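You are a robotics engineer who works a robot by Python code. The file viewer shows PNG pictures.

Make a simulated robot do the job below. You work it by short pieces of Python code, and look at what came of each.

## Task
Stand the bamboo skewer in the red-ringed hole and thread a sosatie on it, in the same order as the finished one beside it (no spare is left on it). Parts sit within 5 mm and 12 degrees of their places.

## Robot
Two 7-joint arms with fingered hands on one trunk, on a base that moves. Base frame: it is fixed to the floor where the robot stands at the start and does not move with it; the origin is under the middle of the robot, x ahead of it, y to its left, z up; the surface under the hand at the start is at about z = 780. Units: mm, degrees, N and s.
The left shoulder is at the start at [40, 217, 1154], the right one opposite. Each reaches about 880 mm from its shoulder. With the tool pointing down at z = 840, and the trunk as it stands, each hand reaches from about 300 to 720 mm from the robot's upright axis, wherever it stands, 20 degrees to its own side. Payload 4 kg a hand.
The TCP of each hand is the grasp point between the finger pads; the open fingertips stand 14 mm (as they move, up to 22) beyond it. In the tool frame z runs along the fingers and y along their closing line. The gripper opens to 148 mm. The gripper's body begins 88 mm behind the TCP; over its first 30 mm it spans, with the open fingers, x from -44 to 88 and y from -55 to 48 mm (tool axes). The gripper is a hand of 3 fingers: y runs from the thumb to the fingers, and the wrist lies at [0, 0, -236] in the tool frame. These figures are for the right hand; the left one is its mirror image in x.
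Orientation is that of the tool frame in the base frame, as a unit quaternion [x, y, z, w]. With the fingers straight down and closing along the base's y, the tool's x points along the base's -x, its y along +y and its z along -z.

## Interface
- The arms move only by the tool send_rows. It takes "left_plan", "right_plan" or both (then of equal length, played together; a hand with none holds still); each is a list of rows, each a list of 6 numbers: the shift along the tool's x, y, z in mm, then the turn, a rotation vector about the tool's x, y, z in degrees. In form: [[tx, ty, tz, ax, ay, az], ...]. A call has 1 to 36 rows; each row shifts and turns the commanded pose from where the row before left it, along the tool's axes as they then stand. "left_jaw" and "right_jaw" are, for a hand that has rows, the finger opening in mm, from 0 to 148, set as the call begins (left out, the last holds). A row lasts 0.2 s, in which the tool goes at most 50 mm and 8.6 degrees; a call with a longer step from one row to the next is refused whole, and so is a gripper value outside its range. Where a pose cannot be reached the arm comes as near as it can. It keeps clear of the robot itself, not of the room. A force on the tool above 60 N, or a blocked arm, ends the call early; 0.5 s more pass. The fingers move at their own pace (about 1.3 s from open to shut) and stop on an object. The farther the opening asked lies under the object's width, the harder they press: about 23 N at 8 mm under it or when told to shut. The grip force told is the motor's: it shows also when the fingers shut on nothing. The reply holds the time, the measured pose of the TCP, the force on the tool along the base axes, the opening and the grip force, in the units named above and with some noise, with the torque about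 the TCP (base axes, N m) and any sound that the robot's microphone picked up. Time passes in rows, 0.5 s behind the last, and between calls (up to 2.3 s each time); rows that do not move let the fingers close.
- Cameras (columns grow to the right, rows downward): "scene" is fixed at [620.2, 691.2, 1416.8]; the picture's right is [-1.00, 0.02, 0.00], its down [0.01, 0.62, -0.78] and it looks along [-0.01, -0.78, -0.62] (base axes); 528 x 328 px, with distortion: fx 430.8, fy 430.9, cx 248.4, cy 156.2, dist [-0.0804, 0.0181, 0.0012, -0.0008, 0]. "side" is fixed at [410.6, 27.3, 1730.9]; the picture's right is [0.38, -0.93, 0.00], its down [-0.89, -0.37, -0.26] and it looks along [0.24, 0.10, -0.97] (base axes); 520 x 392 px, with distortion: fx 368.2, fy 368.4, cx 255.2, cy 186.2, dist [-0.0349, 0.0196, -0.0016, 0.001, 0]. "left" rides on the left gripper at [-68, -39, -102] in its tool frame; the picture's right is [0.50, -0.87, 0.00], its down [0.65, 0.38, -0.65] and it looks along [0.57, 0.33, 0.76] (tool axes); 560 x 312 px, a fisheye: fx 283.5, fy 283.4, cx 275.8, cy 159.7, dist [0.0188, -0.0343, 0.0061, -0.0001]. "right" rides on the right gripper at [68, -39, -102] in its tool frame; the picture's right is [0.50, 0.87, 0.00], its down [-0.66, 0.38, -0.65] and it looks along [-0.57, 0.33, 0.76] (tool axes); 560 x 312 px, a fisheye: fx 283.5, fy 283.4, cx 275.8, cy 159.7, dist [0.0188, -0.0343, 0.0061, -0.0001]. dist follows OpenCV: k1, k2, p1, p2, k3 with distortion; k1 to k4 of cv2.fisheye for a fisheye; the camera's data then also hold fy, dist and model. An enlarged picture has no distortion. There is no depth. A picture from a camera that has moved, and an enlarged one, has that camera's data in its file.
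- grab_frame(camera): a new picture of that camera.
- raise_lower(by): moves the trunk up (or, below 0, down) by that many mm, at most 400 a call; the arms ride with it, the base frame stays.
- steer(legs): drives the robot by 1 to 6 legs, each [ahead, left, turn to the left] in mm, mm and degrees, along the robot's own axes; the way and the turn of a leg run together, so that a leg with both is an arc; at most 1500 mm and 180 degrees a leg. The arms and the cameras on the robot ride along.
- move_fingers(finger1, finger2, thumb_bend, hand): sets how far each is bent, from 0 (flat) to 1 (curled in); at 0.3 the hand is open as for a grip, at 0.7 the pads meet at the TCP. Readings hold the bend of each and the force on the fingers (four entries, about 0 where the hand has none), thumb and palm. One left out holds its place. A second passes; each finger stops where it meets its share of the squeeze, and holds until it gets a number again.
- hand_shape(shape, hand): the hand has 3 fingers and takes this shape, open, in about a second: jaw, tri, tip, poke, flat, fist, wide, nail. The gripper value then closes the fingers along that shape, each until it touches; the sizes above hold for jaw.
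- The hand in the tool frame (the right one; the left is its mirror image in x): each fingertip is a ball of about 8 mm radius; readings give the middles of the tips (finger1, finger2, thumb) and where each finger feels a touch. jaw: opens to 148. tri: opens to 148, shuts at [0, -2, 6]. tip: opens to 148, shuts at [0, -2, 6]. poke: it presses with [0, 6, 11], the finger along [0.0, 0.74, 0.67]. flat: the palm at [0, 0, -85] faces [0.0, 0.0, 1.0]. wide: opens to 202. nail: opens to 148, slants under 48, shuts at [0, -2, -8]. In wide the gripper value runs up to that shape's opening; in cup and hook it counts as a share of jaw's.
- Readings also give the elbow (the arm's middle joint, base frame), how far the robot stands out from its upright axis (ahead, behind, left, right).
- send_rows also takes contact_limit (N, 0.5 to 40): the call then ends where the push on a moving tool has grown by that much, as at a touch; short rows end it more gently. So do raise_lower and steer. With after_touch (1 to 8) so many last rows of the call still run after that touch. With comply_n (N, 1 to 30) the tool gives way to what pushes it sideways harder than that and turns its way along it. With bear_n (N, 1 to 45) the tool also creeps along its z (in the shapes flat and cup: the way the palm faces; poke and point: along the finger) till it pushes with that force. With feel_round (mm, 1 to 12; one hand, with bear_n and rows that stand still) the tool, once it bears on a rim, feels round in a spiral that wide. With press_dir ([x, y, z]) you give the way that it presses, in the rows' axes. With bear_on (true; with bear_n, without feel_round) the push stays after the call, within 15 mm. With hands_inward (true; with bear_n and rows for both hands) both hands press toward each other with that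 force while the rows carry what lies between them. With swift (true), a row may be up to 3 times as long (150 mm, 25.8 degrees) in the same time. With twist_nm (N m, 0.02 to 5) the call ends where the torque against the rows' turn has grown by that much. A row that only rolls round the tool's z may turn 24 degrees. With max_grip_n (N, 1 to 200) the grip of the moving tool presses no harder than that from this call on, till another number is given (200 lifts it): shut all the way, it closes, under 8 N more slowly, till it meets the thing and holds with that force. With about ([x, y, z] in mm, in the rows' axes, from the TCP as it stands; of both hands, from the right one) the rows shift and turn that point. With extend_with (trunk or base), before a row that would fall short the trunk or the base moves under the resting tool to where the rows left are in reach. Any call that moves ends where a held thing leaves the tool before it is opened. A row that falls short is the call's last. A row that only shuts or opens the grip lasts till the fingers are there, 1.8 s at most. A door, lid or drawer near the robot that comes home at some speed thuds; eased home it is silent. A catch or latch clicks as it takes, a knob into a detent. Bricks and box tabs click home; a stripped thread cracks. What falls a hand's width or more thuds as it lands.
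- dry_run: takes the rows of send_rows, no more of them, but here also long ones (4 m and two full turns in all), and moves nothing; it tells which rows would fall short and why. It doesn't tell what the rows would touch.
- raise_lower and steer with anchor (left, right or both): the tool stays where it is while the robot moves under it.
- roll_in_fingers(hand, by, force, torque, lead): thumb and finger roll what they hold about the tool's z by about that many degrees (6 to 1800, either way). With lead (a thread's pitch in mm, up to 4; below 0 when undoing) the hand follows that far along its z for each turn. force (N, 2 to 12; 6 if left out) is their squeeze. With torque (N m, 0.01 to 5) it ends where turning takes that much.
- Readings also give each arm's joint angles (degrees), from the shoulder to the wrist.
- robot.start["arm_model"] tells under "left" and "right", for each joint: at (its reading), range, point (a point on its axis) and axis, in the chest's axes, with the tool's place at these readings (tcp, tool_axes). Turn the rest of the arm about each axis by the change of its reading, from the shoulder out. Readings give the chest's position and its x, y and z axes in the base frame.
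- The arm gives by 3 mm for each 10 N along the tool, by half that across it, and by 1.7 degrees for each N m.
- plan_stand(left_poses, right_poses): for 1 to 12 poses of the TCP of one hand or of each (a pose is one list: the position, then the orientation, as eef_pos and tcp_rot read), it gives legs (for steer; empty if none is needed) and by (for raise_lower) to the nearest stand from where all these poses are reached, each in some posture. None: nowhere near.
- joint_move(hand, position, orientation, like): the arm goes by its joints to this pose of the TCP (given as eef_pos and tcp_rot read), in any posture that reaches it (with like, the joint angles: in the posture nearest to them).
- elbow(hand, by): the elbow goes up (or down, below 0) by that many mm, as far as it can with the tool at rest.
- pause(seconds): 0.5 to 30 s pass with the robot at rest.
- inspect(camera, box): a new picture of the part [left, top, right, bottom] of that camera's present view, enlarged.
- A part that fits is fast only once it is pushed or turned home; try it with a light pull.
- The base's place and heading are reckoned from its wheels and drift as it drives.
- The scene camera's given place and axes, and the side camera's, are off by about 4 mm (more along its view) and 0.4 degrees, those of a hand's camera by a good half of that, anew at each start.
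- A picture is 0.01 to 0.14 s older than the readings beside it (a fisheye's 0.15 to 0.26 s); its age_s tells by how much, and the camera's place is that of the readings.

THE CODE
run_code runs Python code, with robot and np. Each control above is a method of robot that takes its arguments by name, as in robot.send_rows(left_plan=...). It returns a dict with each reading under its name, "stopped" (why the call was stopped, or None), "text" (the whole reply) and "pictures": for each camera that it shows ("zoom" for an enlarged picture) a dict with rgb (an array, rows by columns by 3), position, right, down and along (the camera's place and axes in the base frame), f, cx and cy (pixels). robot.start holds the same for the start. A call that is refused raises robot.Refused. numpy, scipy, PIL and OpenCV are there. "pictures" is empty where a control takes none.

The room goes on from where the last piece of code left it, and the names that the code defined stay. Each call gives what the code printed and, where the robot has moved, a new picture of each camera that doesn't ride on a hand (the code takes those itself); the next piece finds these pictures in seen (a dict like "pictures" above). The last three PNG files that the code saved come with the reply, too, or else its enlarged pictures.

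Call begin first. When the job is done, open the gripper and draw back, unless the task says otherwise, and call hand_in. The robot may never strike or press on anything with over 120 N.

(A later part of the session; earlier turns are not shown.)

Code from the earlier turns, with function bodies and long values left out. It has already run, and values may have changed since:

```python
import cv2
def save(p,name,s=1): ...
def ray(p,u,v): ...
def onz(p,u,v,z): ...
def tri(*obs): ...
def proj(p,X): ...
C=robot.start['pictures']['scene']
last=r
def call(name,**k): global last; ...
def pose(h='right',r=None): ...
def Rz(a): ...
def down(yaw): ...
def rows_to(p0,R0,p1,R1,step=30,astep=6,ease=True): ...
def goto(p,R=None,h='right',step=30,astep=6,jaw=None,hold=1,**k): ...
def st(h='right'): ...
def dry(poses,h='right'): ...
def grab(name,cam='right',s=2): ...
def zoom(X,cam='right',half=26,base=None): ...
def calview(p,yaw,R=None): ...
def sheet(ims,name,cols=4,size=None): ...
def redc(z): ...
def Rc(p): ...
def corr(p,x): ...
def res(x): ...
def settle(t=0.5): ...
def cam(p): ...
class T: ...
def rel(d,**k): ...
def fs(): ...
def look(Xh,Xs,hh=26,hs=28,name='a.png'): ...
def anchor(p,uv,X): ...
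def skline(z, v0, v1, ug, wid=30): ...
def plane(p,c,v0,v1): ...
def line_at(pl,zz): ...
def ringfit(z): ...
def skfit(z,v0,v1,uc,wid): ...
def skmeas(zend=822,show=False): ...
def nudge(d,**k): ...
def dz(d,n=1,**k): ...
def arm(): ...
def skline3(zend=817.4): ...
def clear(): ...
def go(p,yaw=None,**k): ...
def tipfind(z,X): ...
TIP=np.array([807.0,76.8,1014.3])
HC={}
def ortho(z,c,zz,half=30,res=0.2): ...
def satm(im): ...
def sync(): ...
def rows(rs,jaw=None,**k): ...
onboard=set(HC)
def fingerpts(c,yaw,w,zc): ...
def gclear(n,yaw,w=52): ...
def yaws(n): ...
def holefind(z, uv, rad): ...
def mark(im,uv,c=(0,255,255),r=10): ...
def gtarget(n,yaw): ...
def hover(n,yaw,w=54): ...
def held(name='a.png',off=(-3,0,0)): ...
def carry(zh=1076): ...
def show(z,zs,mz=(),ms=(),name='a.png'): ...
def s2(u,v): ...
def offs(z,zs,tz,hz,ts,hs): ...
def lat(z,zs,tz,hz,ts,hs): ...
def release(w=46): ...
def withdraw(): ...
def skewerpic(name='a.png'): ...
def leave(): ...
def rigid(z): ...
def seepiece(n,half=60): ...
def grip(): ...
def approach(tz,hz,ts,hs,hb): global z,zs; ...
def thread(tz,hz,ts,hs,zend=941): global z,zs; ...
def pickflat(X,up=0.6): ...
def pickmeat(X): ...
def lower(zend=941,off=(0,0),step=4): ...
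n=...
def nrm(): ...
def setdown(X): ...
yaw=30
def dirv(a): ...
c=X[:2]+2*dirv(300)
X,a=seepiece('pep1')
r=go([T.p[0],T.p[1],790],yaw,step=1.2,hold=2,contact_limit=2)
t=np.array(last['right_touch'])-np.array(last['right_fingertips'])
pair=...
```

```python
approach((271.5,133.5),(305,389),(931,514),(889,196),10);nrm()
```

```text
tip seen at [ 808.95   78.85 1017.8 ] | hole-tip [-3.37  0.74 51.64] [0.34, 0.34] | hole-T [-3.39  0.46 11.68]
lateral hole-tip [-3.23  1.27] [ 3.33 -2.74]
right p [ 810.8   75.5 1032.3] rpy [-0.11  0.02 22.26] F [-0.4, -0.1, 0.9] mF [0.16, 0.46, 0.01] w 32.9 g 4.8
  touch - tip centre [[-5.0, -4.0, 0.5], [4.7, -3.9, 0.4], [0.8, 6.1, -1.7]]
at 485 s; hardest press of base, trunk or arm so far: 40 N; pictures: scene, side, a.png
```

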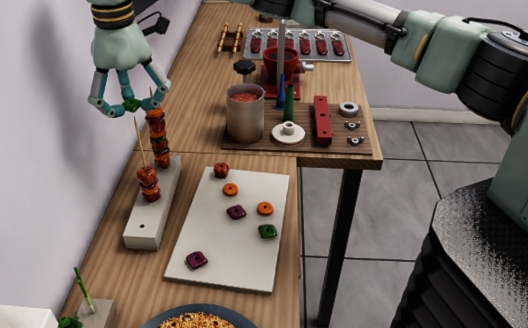

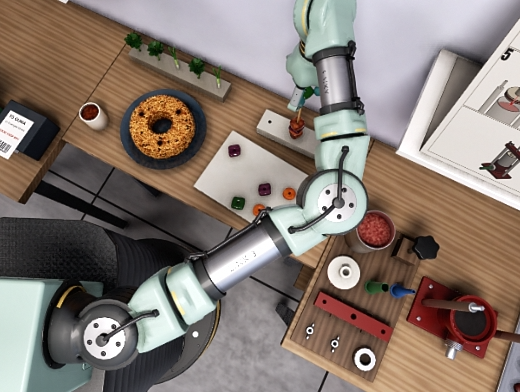

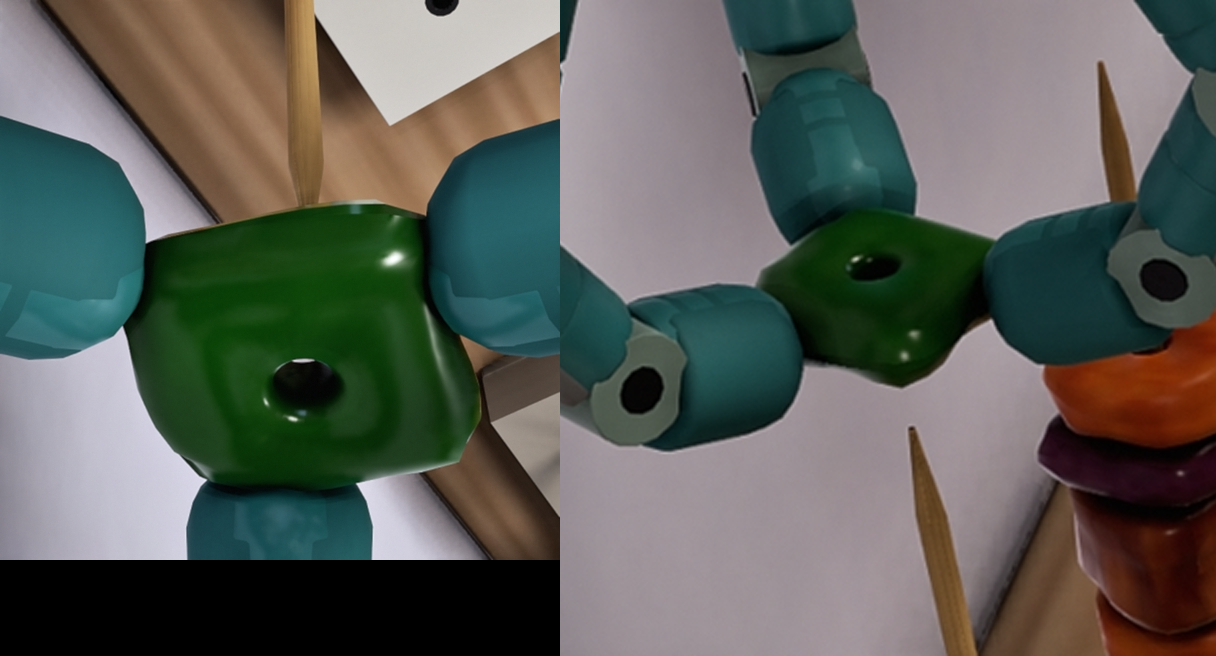

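```python
ok=thread((307,228),(305,389),(912,429),(873,266));nrm()
```

```text
lateral hole-tip [0.89 0.11] [-0.66  0.88]
right p [ 811.    76.9 1018.3] rpy [-0.11  0.02 22.26] F [0.3, -0.2, 0.3] mF None w 33.3 g 5.6
right p [810.8  77.6 998.8] rpy [-0.11  0.02 22.26] F [-0.1, 0.0, 0.7] mF [0.3, 0.3, -0.03] w 33.3 g 5.5
  tips [[20.8, 11.0, -9.3], [-20.7, 11.3, -8.5], [0.0, -25.2, -8.1]] ff [3.5, 2.5, 0.1, 0.1, 4.3, 0.0] {'right_touch': [[16.3, 6.1, -9.0], [-15.9, 7.6, -8.6], [0.8, -18.6, -8.3]]}
  touch - tip centre [[-4.5, -4.9, 0.3], [4.8, -3.7, -0.1], [0.8, 6.6, -0.2]]
at 490 s; hardest press of base, trunk or arm so far: 40 N; pictures: scene, side, a.png
```

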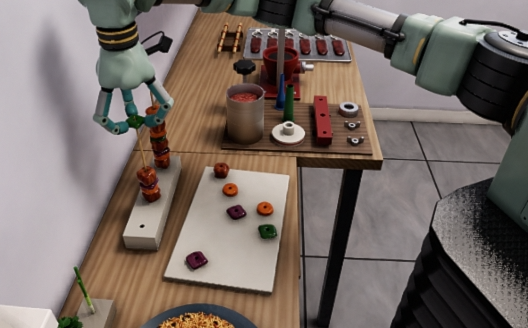

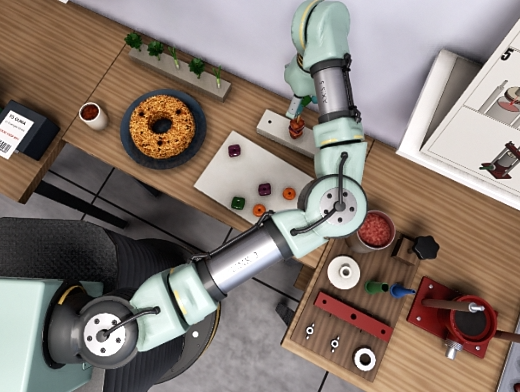

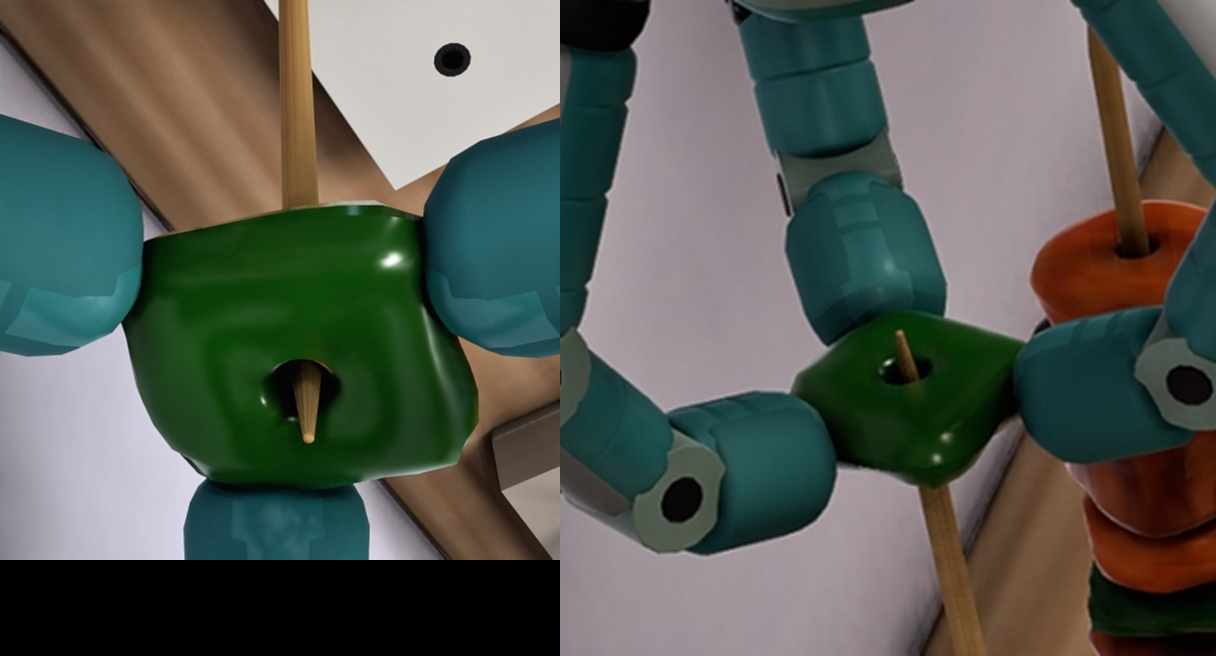

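```python
if lower(942,(-1.5,2.3)):
    release(45);withdraw();skewerpic('b.png');onboard.discard(n)
    leave();go([670,90,1040],hold=0)
    call('hand_shape',shape='tip',hand='right')
    for k in ['apr2','apr3']: print(k,sorted(yaws(k),key=lambda t:-t[1])[:4])
    n='apr2';yaw=20
    X=hover(n,yaw,w=50)
```

```text
right p [809.4  72.3 941.5] rpy [-0.11  0.02 22.26] F [0.6, 0.5, -0.7] mF [0.17, -0.15, -0.22] w 32.6 g 4.8
  tips [[20.8, 11.0, -9.3], [-21.3, 10.5, -8.2], [0.3, -23.7, -9.3]] ff [3.4, 2.0, 0.1, 0.0, 4.1, 0.1] {'right_touch': [[15.7, 7.1, -8.8], [-15.8, 7.3, -7.5], [0.7, -18.2, -8.8]]}
  clear 112.02374932266038
right p [809.4  72.5 941.5] rpy [-0.11  0.02 22.26] F [0.6, 0.0, -0.7] mF [-0.01, 0.04, 0.02] w 46.5 g 0.0
  tips [[26.1, 15.7, -8.2], [-26.3, 15.3, -8.1], [0.2, -29.6, -8.6]] ff [0.0, 0.1, 0.0, 0.0, 0.0, 0.1] {}
["right joints allow a turn about the tool's z of: [130.0, -240.0]", 'hardest press of base, trunk or arm so far: 40 N', 'stops so far: 1']
right p [ 810.1   76.  1049.6] rpy [-0.11  0.02 22.26] F [0.5, 0.8, -0.5] mF None w 46.5 g 0.1
apr2 [(20.0, 9.2), (25.0, 6.2), (15.0, 5.9), (10.0, 2.7)]
apr3 [(-15.0, 7.3), (-20.0, 5.2), (-10.0, 3.1), (-25.0, 1.7)]
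right p [583.5  86.  827.7] rpy [-0.19  0.27 20.04] F [0.6, 0.4, 0.0] mF [0.02, 0.11, 0.22] w 48.7 g 0.0
  elbow [433.8, -139.4, 1137.4] chest [165.0, 380.6, 1149.0] [0.0026, 0.0007, 1.0] ['hardest press of base, trunk or arm so far: 40 N']
apr2 seen at [586.73  86.78 804.29] survey [584.68  87.02 804.29] T [584.54  86.9  828.22]
at 510 s; hardest press of base, trunk or arm so far: 40 N; pictures: scene, side, b.png, a.png
```

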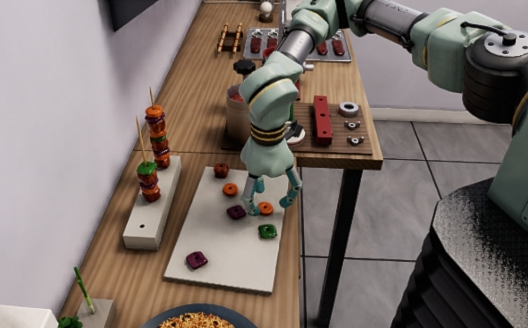

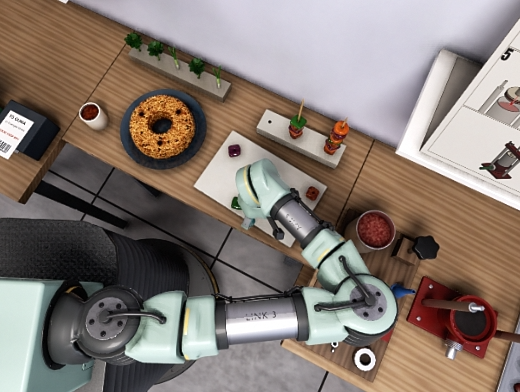

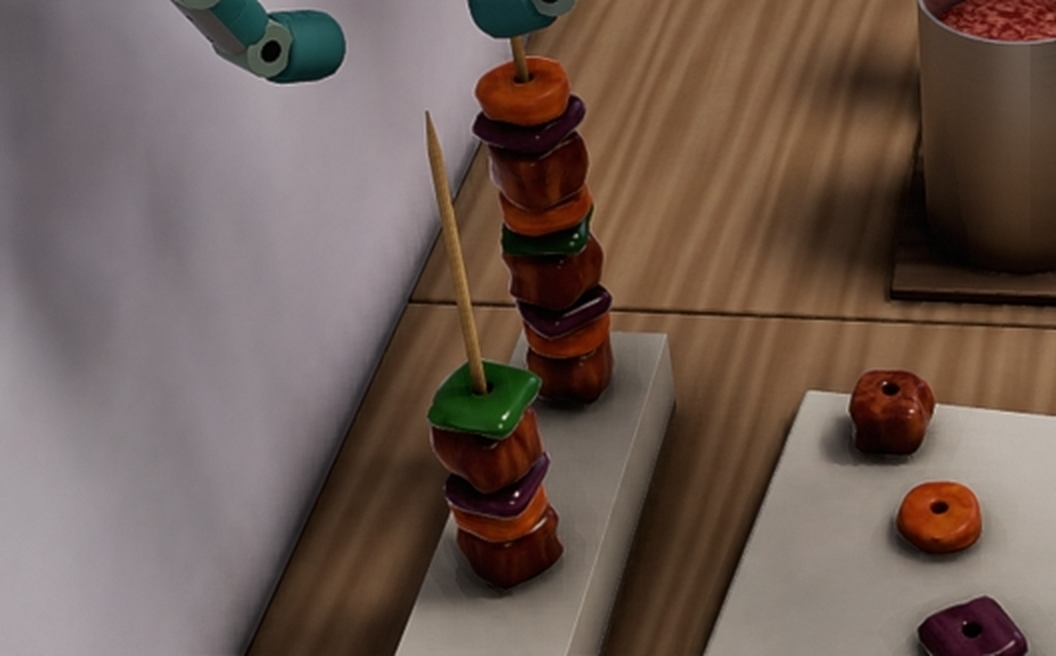

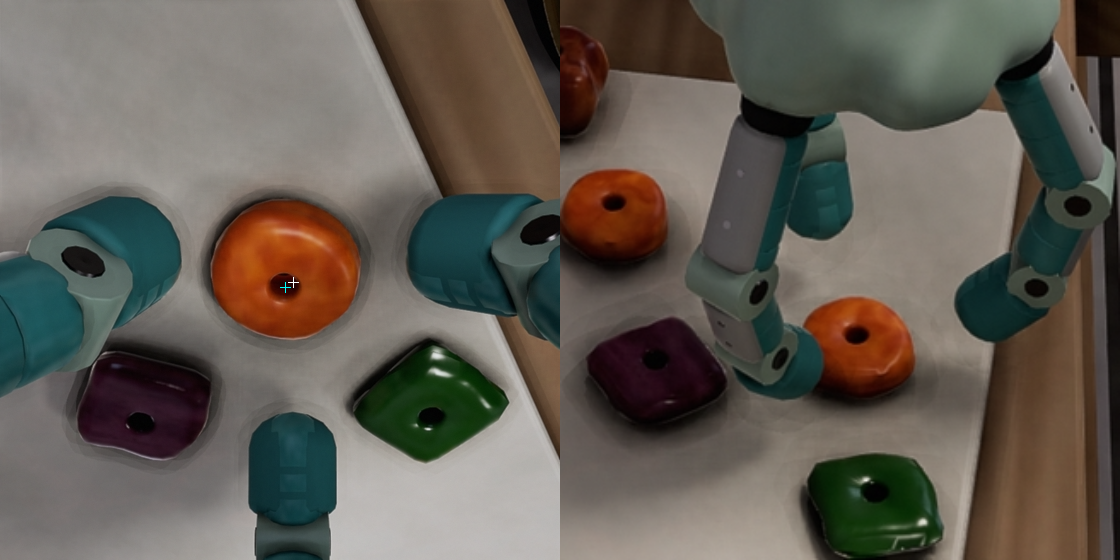

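```python
if pickflat(X,up=0.2):
    for i in range(2): settle(1);nrm()
```

```text
right p [586.4  87.6 812. ] rpy [-0.19  0.27 20.04] F [0.5, -0.3, -0.5] mF [0.32, -0.52, 0.05] w 48.7 g 0.0
apr2 seen at [586.12  86.24 804.29] survey [584.68  87.02 804.29] T [586.69  86.88 812.  ]
STOPPED: stopped in row 8 (right hand): the force on the tool changed by as much as was asked; the commanded pose now lies on the row's line, as far along as the tool got
right p [586.1  87.2 806.4] rpy [-0.19  0.27 20.04] F [0.5, 0.0, 0.4] mF None w 48.9 g 0.1
  tips [[29.4, 16.7, 6.3], [-27.7, 16.0, 5.6], [0.1, -32.1, 6.0]] ff [0.3, 0.4, 0.0, 0.0, 0.1, 0.0] {'right_touch': [[26.6, 18.3, 14.5], [-27.7, 16.1, 14.9], None]}
right p [586.1  87.3 806.4] rpy [-0.19  0.27 20.04] F [-0.3, 0.0, -0.1] mF None w 49.5 g 0.0
right p [586.1  87.3 806.2] rpy [-0.19  0.27 20.04] F [-0.8, 0.2, 0.0] mF [-0.12, -0.09, 0.54] w 27.5 g 3.7
  tips [[20.7, 11.8, 6.4], [-20.0, 11.3, 5.7], [0.0, -20.2, 5.6]] ff [3.8, 3.9, 0.0, 0.1, 3.5, 0.0] {'right_touch': [[14.0, 10.0, 5.7], [-15.0, 8.7, 6.1], [-1.8, -14.2, 5.4]]}
right p [585.5  86.8 831.8] rpy [-0.19  0.27 20.04] F [0.4, 0.6, 0.0] mF [0.01, 0.42, 0.45] w 28.2 g 4.3
  tips [[19.3, 12.5, 6.5], [-18.8, 11.2, 5.8], [0.0, -20.2, 5.6]] ff [4.1, 4.4, 0.0, 0.1, 3.5, 0.0] {'right_touch': [[14.2, 10.4, 5.7], [-15.2, 9.0, 5.3], [-1.6, -14.1, 6.1]]}
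  touch - tip centre [[-5.3, -3.0, -0.2], [4.0, -1.7, -1.2], [-1.6, 6.4, 0.0]]
  touch - tip centre [[-5.1, -2.5, -0.5], [3.5, -2.3, -0.6], [-1.9, 6.3, 0.1]]
at 522 s; hardest press of base, trunk or arm so far: 40 N; pictures: scene, side, a.png
```

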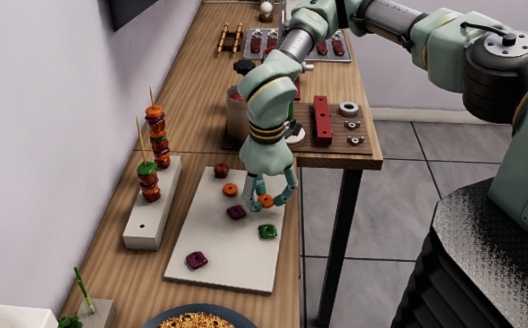

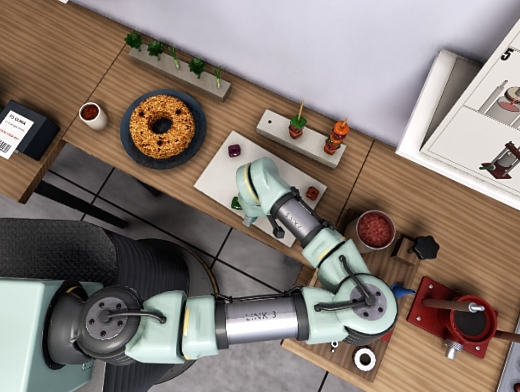

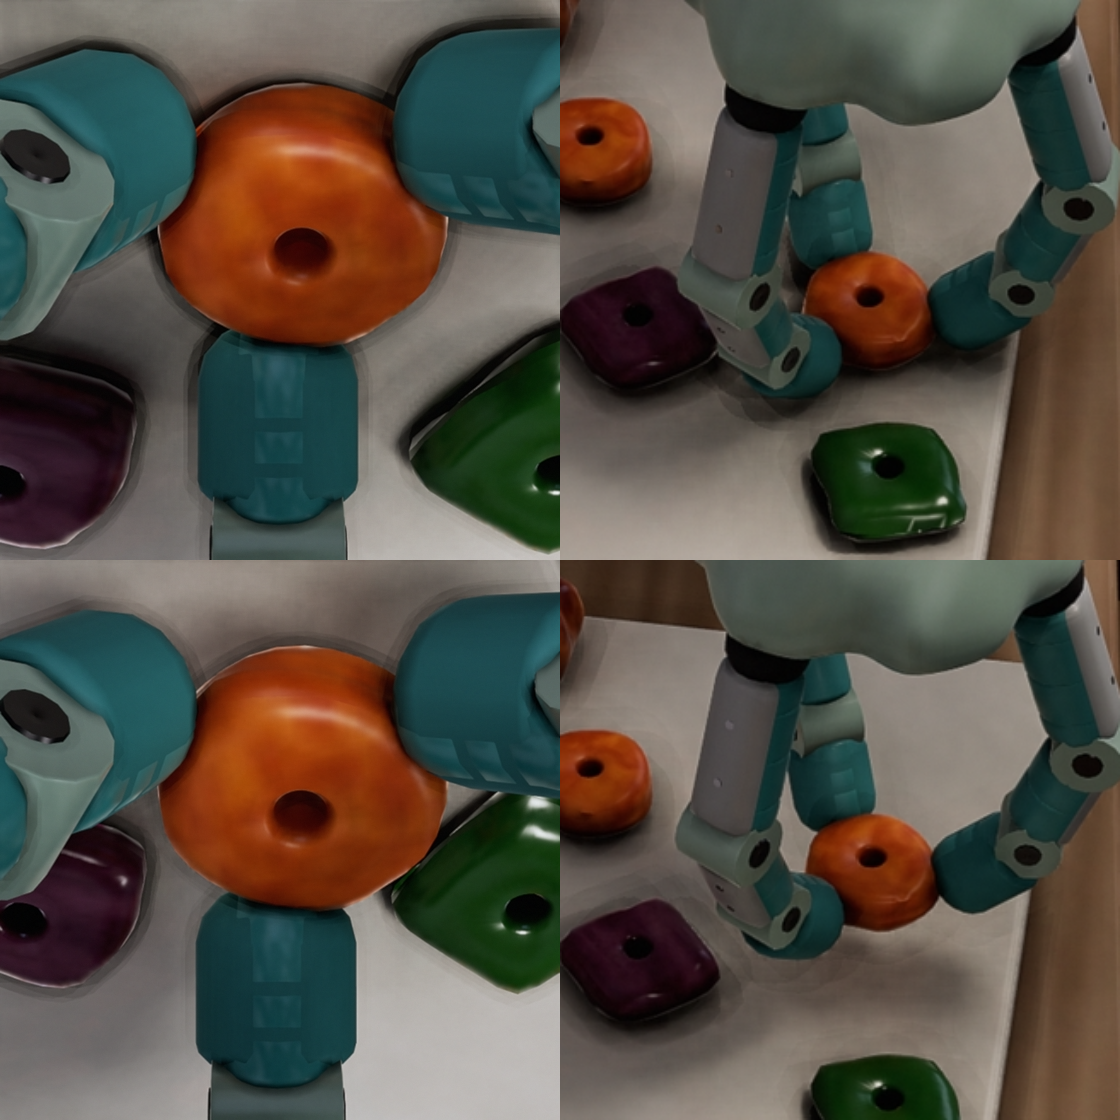

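```python
carry(1068);nrm();z,zs=pair();show(z,zs);print(proj(z,TIP))
```

```text
right p [ 806.2   77.2 1068.7] rpy [-0.16 -0.2  22.26] F [0.3, 0.3, -0.3] mF [-0.23, -0.02, -0.17] w 27.4 g 5.5
  tips [[19.7, 11.2, 5.6], [-19.7, 11.3, 5.6], [0.3, -19.5, 5.6]] ff [4.7, 6.2, 0.0, 0.0, 4.8, 0.0] {'right_touch': [[14.4, 10.6, 6.4], [-14.5, 9.0, 6.4], [-1.2, -13.6, 5.2]]}
  clear 121.04066271846494
  touch - tip centre [[-5.3, -0.6, 0.8], [5.2, -2.3, 0.8], [-1.5, 5.9, -0.4]]
[[285.2   86.63]]
at 530 s; hardest press of base, trunk or arm so far: 40 N; pictures: scene, side, a.png
```

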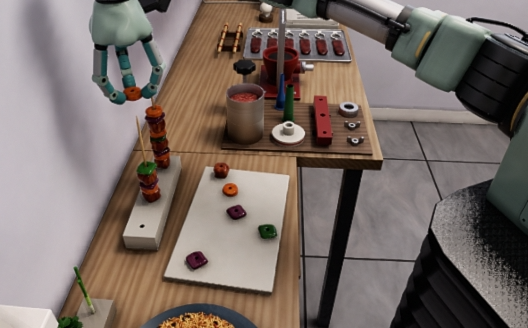

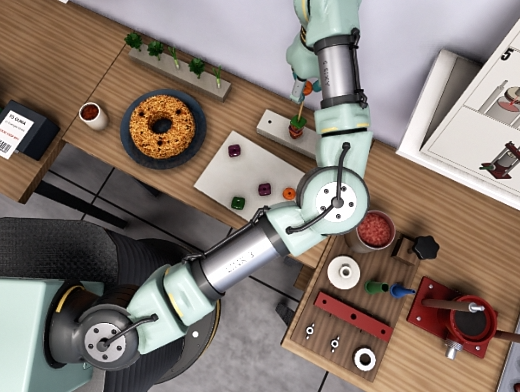

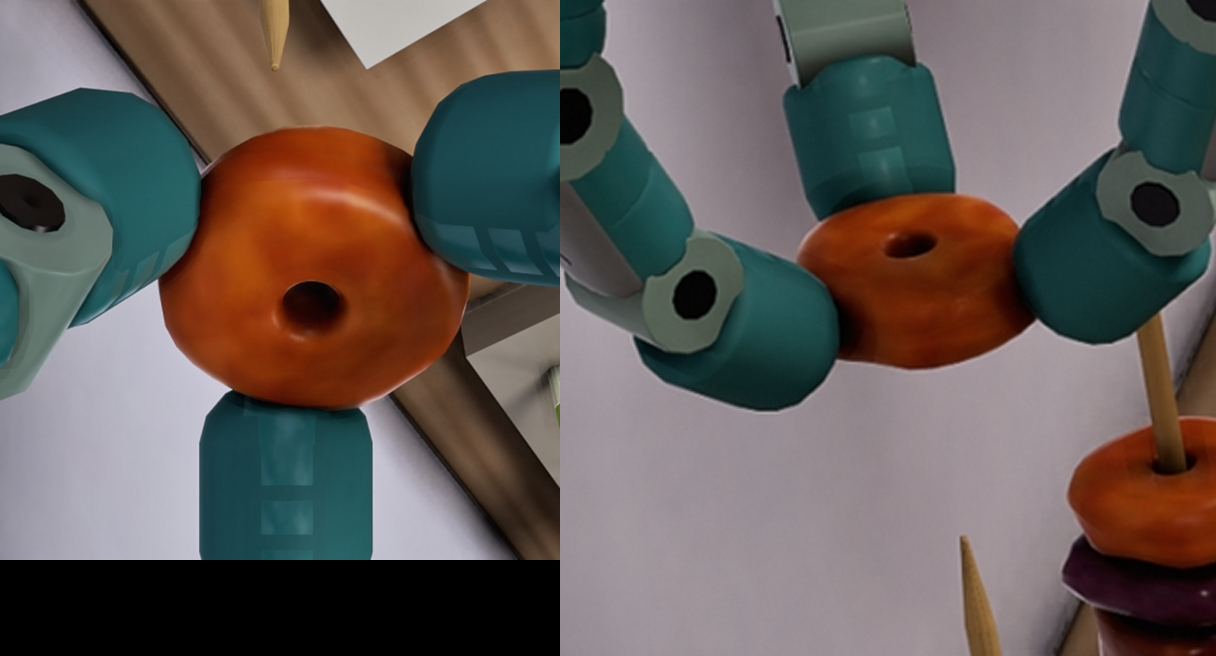

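```python
approach((275,67.5),(312,310),(963,537),(910,244),12.5);nrm()
```

```text
tip seen at [ 806.39   73.74 1017.8 ] | hole-tip [-1.79  4.42 50.19] [0.03, 0.03] | hole-T [-1.65  4.34 -0.17]
lateral hole-tip [-1.8   4.34] [ 4.08 -0.51]
right p [ 809.3   71.5 1047.4] rpy [-0.16 -0.2  22.26] F [0.7, 0.6, 0.0] mF [-0.27, -0.06, 0.09] w 27.4 g 5.7
  touch - tip centre [[-6.0, -1.3, 0.3], [5.6, -2.0, 0.6], [-3.1, 5.3, 0.9]]
at 533 s; hardest press of base, trunk or arm so far: 40 N; pictures: scene, side, a.png
```

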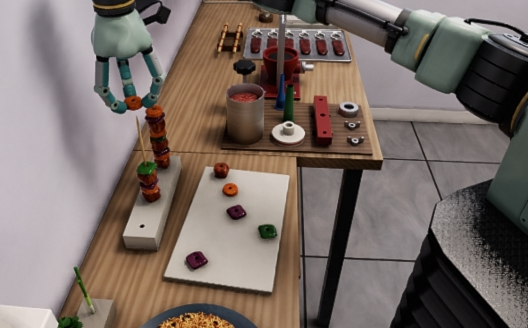

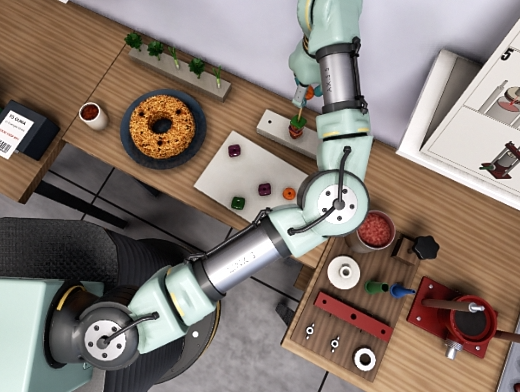

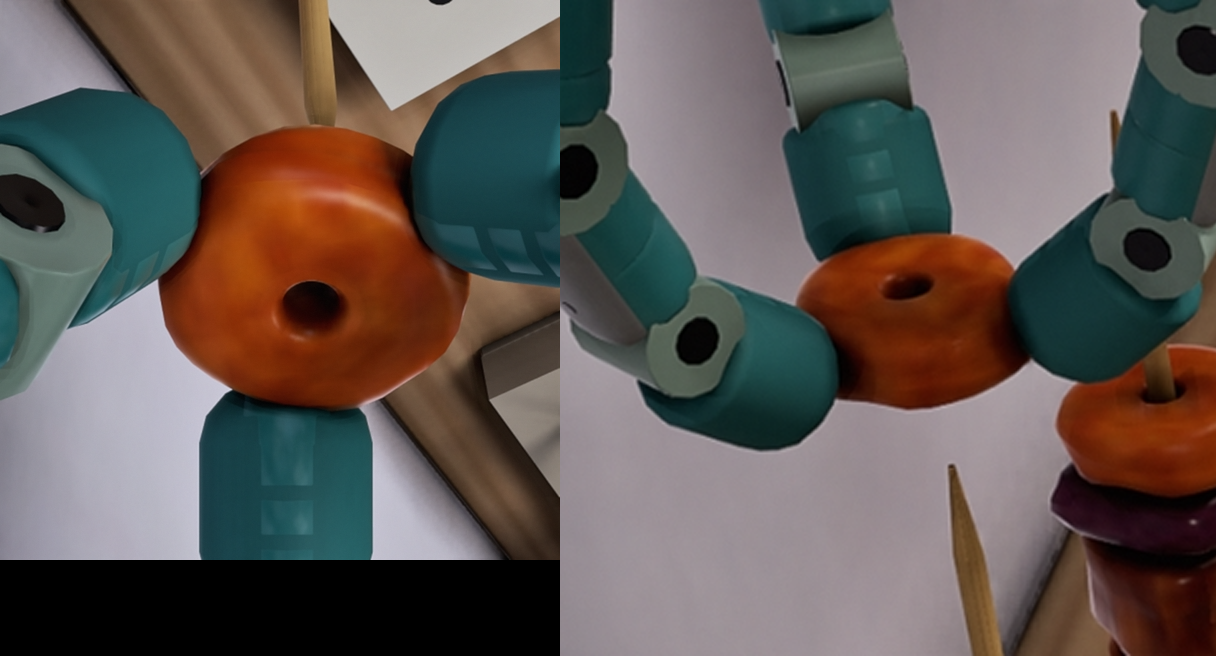

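```python
ok=thread((323,168),(312,310),(952,466),(906,286));nrm()
```

```text
lateral hole-tip [ 1.74 -0.71] [-1.84  1.47]
right p [ 805.9   71.6 1034. ] rpy [-0.16 -0.2  22.26] F [0.3, -0.5, -0.4] mF None w 27.4 g 6.3
right p [ 807.    73.9 1014. ] rpy [-0.16 -0.2  22.26] F [0.2, 0.0, 0.9] mF [0.28, -0.08, 0.24] w 26.1 g 6.0
  tips [[20.1, 11.4, 6.1], [-20.1, 12.1, 6.3], [0.3, -19.5, 5.6]] ff [4.9, 6.8, 0.0, 0.0, 4.9, 0.0] {'right_touch': [[14.5, 9.1, 6.7], [-15.2, 8.7, 6.0], [-1.8, -13.3, 6.1]]}
  touch - tip centre [[-5.6, -2.3, 0.6], [4.9, -3.4, -0.3], [-2.1, 6.2, 0.5]]
at 539 s; hardest press of base, trunk or arm so far: 40 N; pictures: scene, side, a.png
```

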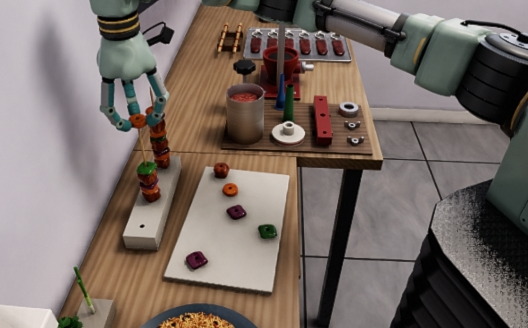

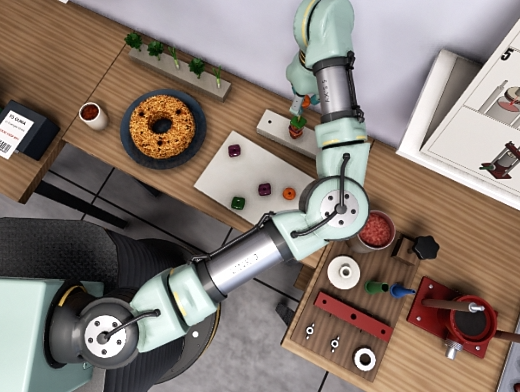

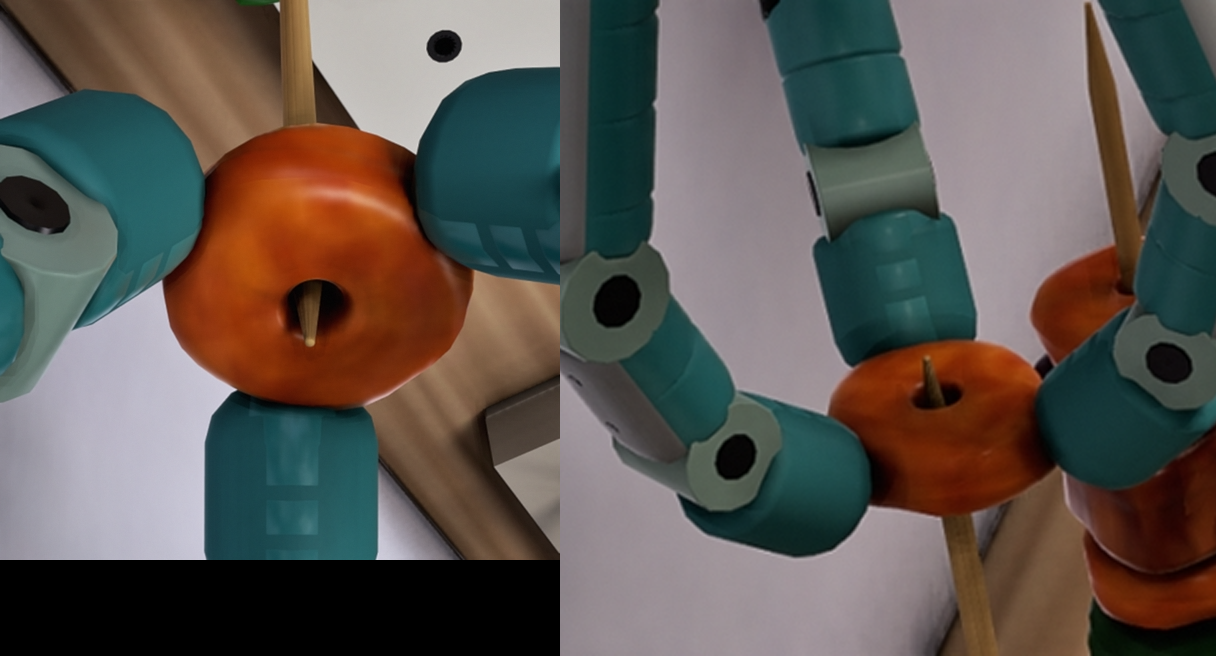

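```python
if lower(942,(-1.5,2.3)):
    release();withdraw();skewerpic('b.png');onboard.discard(n)
    leave()
    n='meat2';print(sorted(yaws(n),key=lambda t:-t[1]));yaw=16.7
    go([660,70,930],yaw,hold=0,jaw=54,max_grip_n=200);go([660,60,848],yaw,step=15,hold=0);print(clear())
    c=gtarget(n,yaw)
    go([c[0],c[1],843],yaw,step=12,hold=3,contact_limit=4);st();arm();print(clear())
    X,a=seepiece(n,60);zs=zoom(HC[n]+[-3,0,20],cam='scene',half=40,base=C)
    sheet([a,cv2.resize(zs['rgb'][:,100:428],(560,560))],'a.png',2)
```

```text
right p [806.9  73.6 944. ] rpy [-0.16 -0.2  22.26] F [-0.4, -0.4, 0.5] mF [-0.11, 0.27, -0.24] w 26.9 g 6.1
  tips [[19.2, 12.1, 6.1], [-20.0, 11.1, 5.3], [0.3, -19.5, 5.6]] ff [5.3, 6.2, 0.0, 0.1, 4.8, 0.0] {'right_touch': [[14.3, 10.1, 6.5], [-15.1, 9.3, 6.1], [-2.1, -14.2, 7.0]]}
  clear 112.84002250818749
right p [807.   73.5 944.2] rpy [-0.16 -0.2  22.26] F [-0.5, 0.1, 0.1] mF [-0.02, 0.04, 0.19] w 45.0 g 0.1
  tips [[27.1, 16.0, 6.4], [-27.4, 16.1, 5.5], [-0.2, -31.9, 6.0]] ff [0.0, 0.0, 0.0, 0.0, 0.0, 0.0] {}
["right joints allow a turn about the tool's z of: [130.0, -240.0]", 'hardest press of base, trunk or arm so far: 40 N', 'stops so far: 1']
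right p [ 807.3   71.2 1050.6] rpy [-0.16 -0.2  22.26] F [0.5, 0.2, -0.7] mF None w 45.0 g 0.1
[(16.7, 21.8), (46.7, 9.0), (-13.3, 3.1), (76.7, -3.6)]
144.9483950630104
!!! shelf clearance 91 [430.8, -140.3, 1145.8]
right p [676.  -23.6 842.7] rpy [ 0.11 -0.02 16.55] F [-0.8, 0.5, 0.8] mF [-0.16, -0.14, 0.19] w 52.8 g 0.1
  elbow [430.8, -140.3, 1145.8] chest [164.3, 380.2, 1152.9] [0.0028, 0.0004, 1.0] ['hardest press of base, trunk or arm so far: 40 N']
90.89020024914278
meat2 seen at [676.03 -24.83 817.1 ] survey [676.27 -24.11 817.1 ] T [677.51 -24.35 842.96]
at 561 s; hardest press of base, trunk or arm so far: 40 N; pictures: scene, side, b.png, a.png
```

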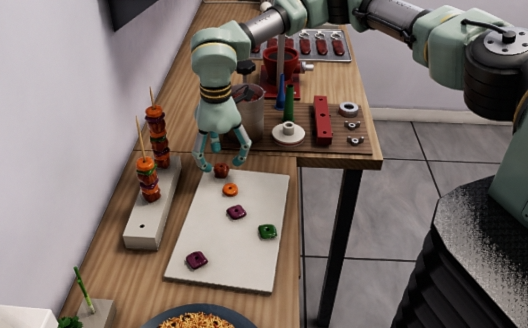

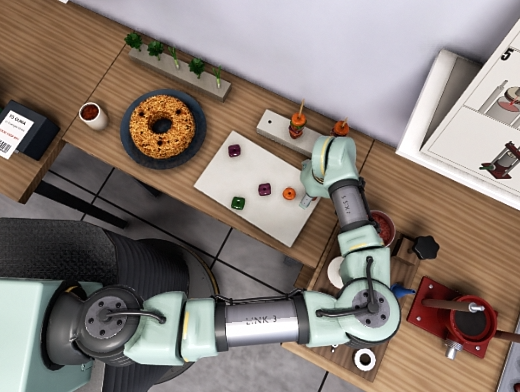

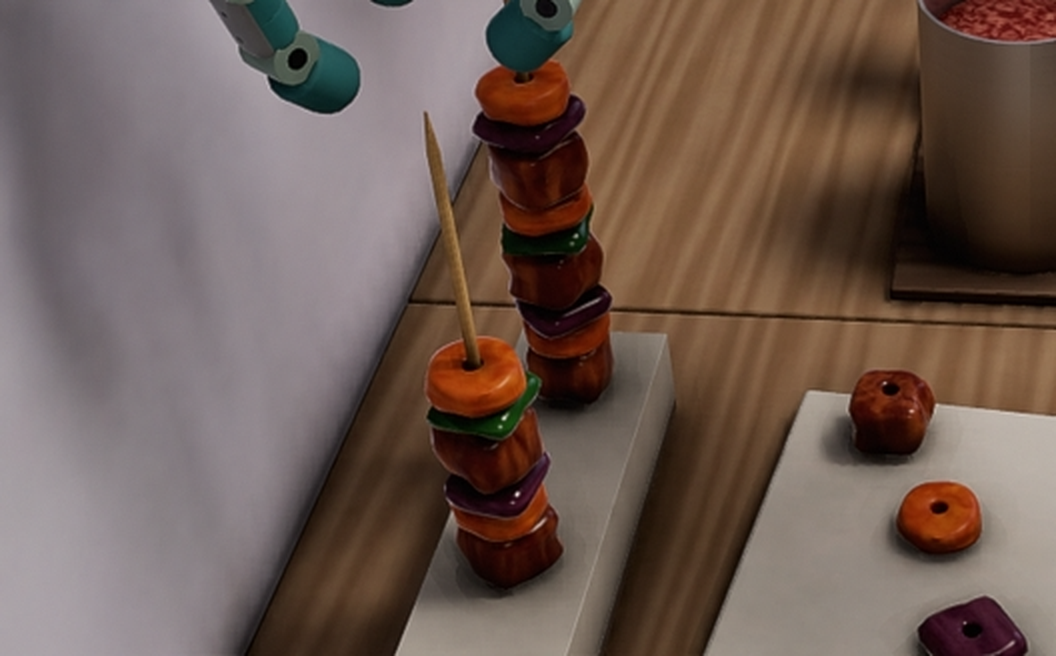

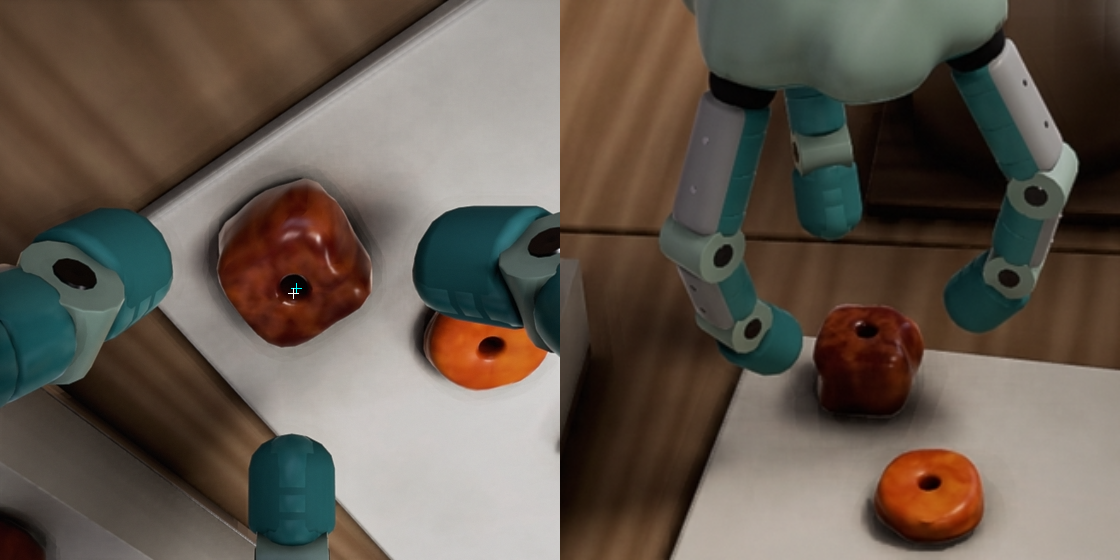

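```python
if pickmeat(X):
    for i in range(2): settle(1);nrm()
```

```text
right p [676.7 -25.  824.6] rpy [ 0.13  0.1  16.55] F [-0.7, -0.3, -0.5] mF [-0.22, -0.37, -0.19] w 52.8 g 0.1
meat2 seen at [677.26 -23.96 817.1 ] survey [676.27 -24.11 817.1 ] T [677.39 -25.15 824.08]
right p [676.5 -24.7 811.3] rpy [ 0.11 -0.02 16.55] F [0.6, 0.4, 0.0] mF [-0.28, 0.12, -0.04] w 52.8 g 0.0
  tips [[29.9, 18.0, 6.1], [-30.7, 17.5, 6.2], [0.0, -35.2, 5.9]] ff [0.0, 0.0, 0.1, 0.1, 0.0, 0.0] {}
right p [676.6 -24.6 811.3] rpy [ 0.11 -0.02 16.55] F [0.4, -0.1, 0.7] mF [-0.03, -0.25, -0.16] w 28.7 g 5.9
  tips [[18.8, 10.6, 4.7], [-18.6, 11.6, 5.8], [-0.7, -21.6, 5.6]] ff [5.3, 5.5, 0.0, 0.0, 5.9, 0.0] {'right_touch': [[14.6, 7.4, 6.2], [-15.6, 6.6, 5.8], [-0.7, -15.4, 6.5]]}
!!! shelf clearance 92 [429.9, -139.6, 1146.7]
right p [677.5 -24.8 837.1] rpy [ 0.11 -0.02 16.55] F [0.2, 0.4, -0.6] mF [-0.2, 0.14, -0.15] w 28.5 g 6.3
  tips [[18.7, 10.8, 5.4], [-18.6, 11.6, 5.8], [-0.7, -21.6, 5.6]] ff [5.1, 5.5, 0.0, 0.0, 5.9, 0.1] {'right_touch': [[14.3, 7.2, 5.8], [-16.1, 7.7, 6.0], [-0.7, -16.0, 4.6]]}
  touch - tip centre [[-4.7, -4.6, 0.2], [2.7, -4.1, -0.4], [-0.2, 6.2, 0.5]]
  touch - tip centre [[-4.3, -4.2, 0.9], [4.5, -4.8, 0.5], [-0.7, 5.8, 0.0]]
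at 573 s; hardest press of base, trunk or arm so far: 40 N; pictures: scene, side, a.png
```

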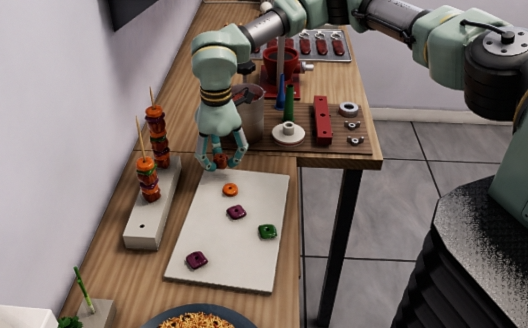

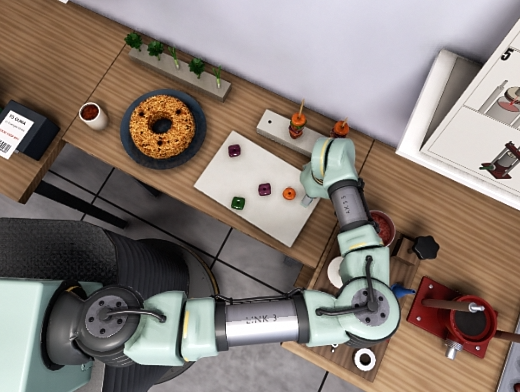

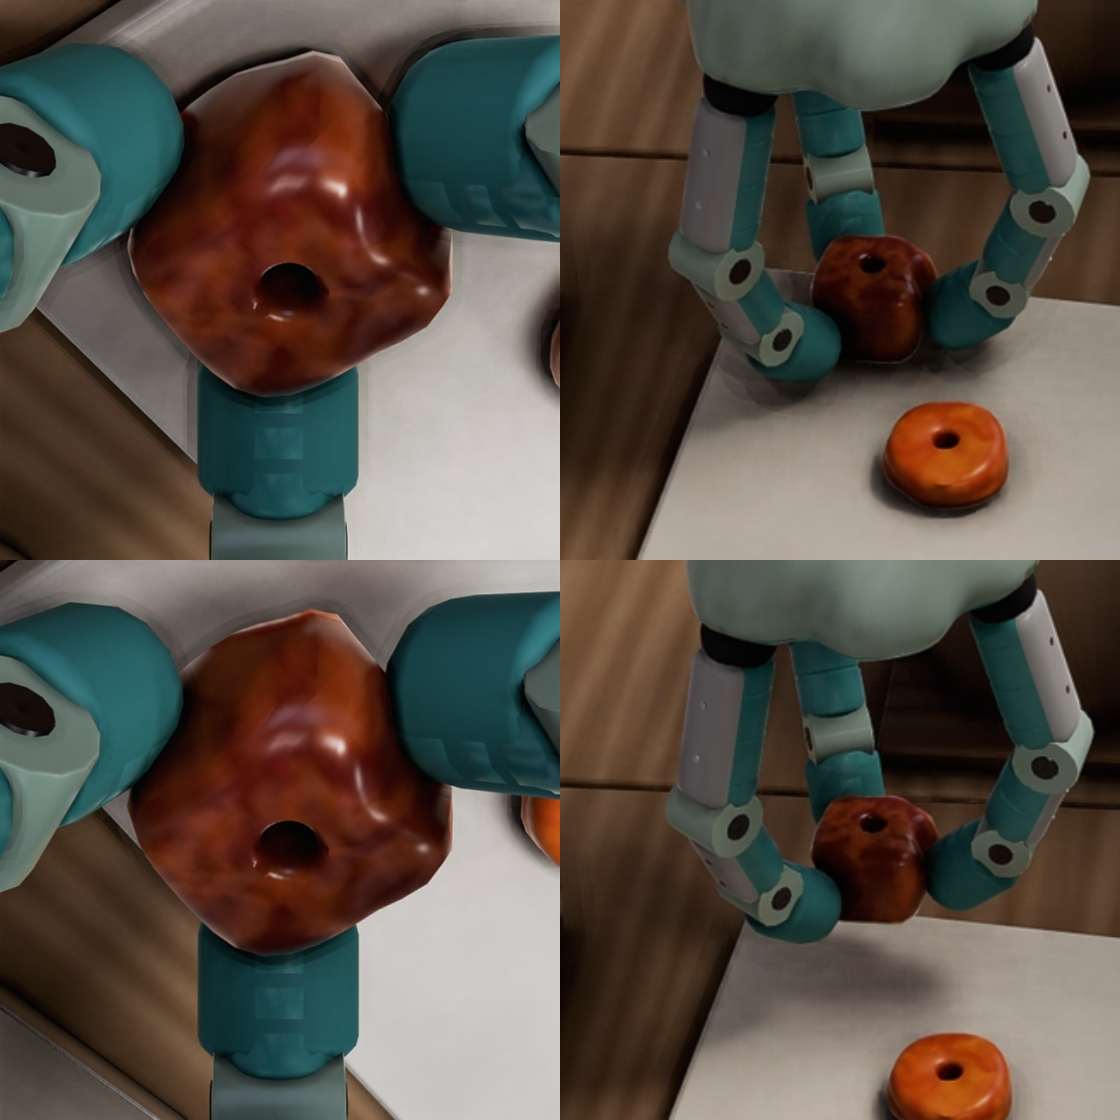

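```python
go([665,70,850],step=15,hold=0)
carry(1078);nrm();z,zs=pair();show(z,zs);print(proj(z,TIP))
```

```text
right p [ 806.8   76.9 1077.3] rpy [ 0.13  0.09 21.9 ] F [-0.5, 0.2, -0.3] mF [0.37, 0.26, 0.12] w 27.4 g 5.7
  tips [[19.2, 9.8, 6.2], [-19.7, 11.2, 5.5], [-0.1, -20.6, 5.2]] ff [3.9, 5.2, 0.0, 0.0, 6.1, 0.0] {'right_touch': [[14.1, 6.6, 5.9], [-16.2, 6.4, 5.7], [-0.8, -15.5, 5.5]]}
  clear 122.66253215705606
  touch - tip centre [[-5.1, -3.2, -0.3], [3.5, -4.8, 0.2], [-0.7, 5.1, 0.3]]
[[276.97  52.62]]
at 583 s; hardest press of base, trunk or arm so far: 40 N; pictures: scene, side, a.png
```

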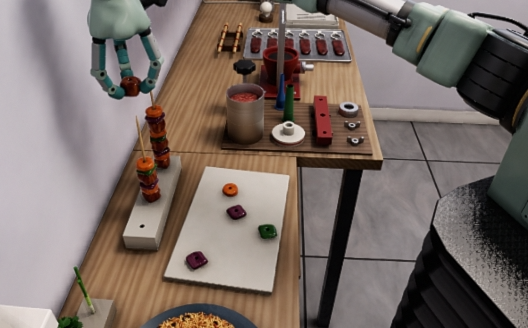

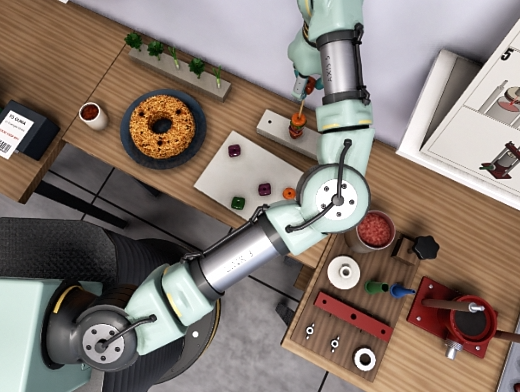

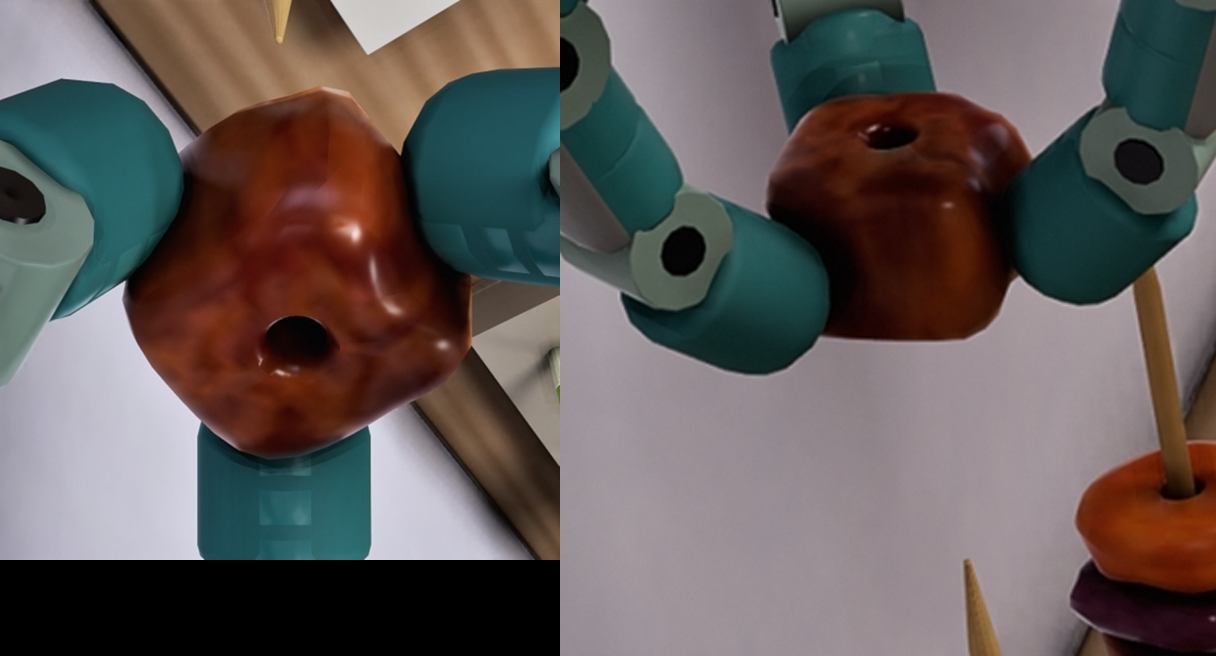

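```python
approach((280,40),(298,345),(967.5,561),(889,135),26);nrm()
```

```text
tip seen at [ 805.51   75.56 1017.8 ] | hole-tip [-1.05  0.57 67.94] [0.32, 0.32] | hole-T [-1.02  0.56  7.84]
lateral hole-tip [-0.93  1.16] [ 1.44 -0.56]
right p [ 807.4   75.2 1051.9] rpy [ 0.13  0.09 21.68] F [0.1, 0.0, 0.0] mF [-0.16, 0.12, -0.58] w 27.6 g 5.4
  touch - tip centre [[-4.1, -2.9, -0.6], [2.8, -4.1, -0.5], [-0.8, 5.4, 1.3]]
at 586 s; hardest press of base, trunk or arm so far: 40 N; pictures: scene, side, a.png
```

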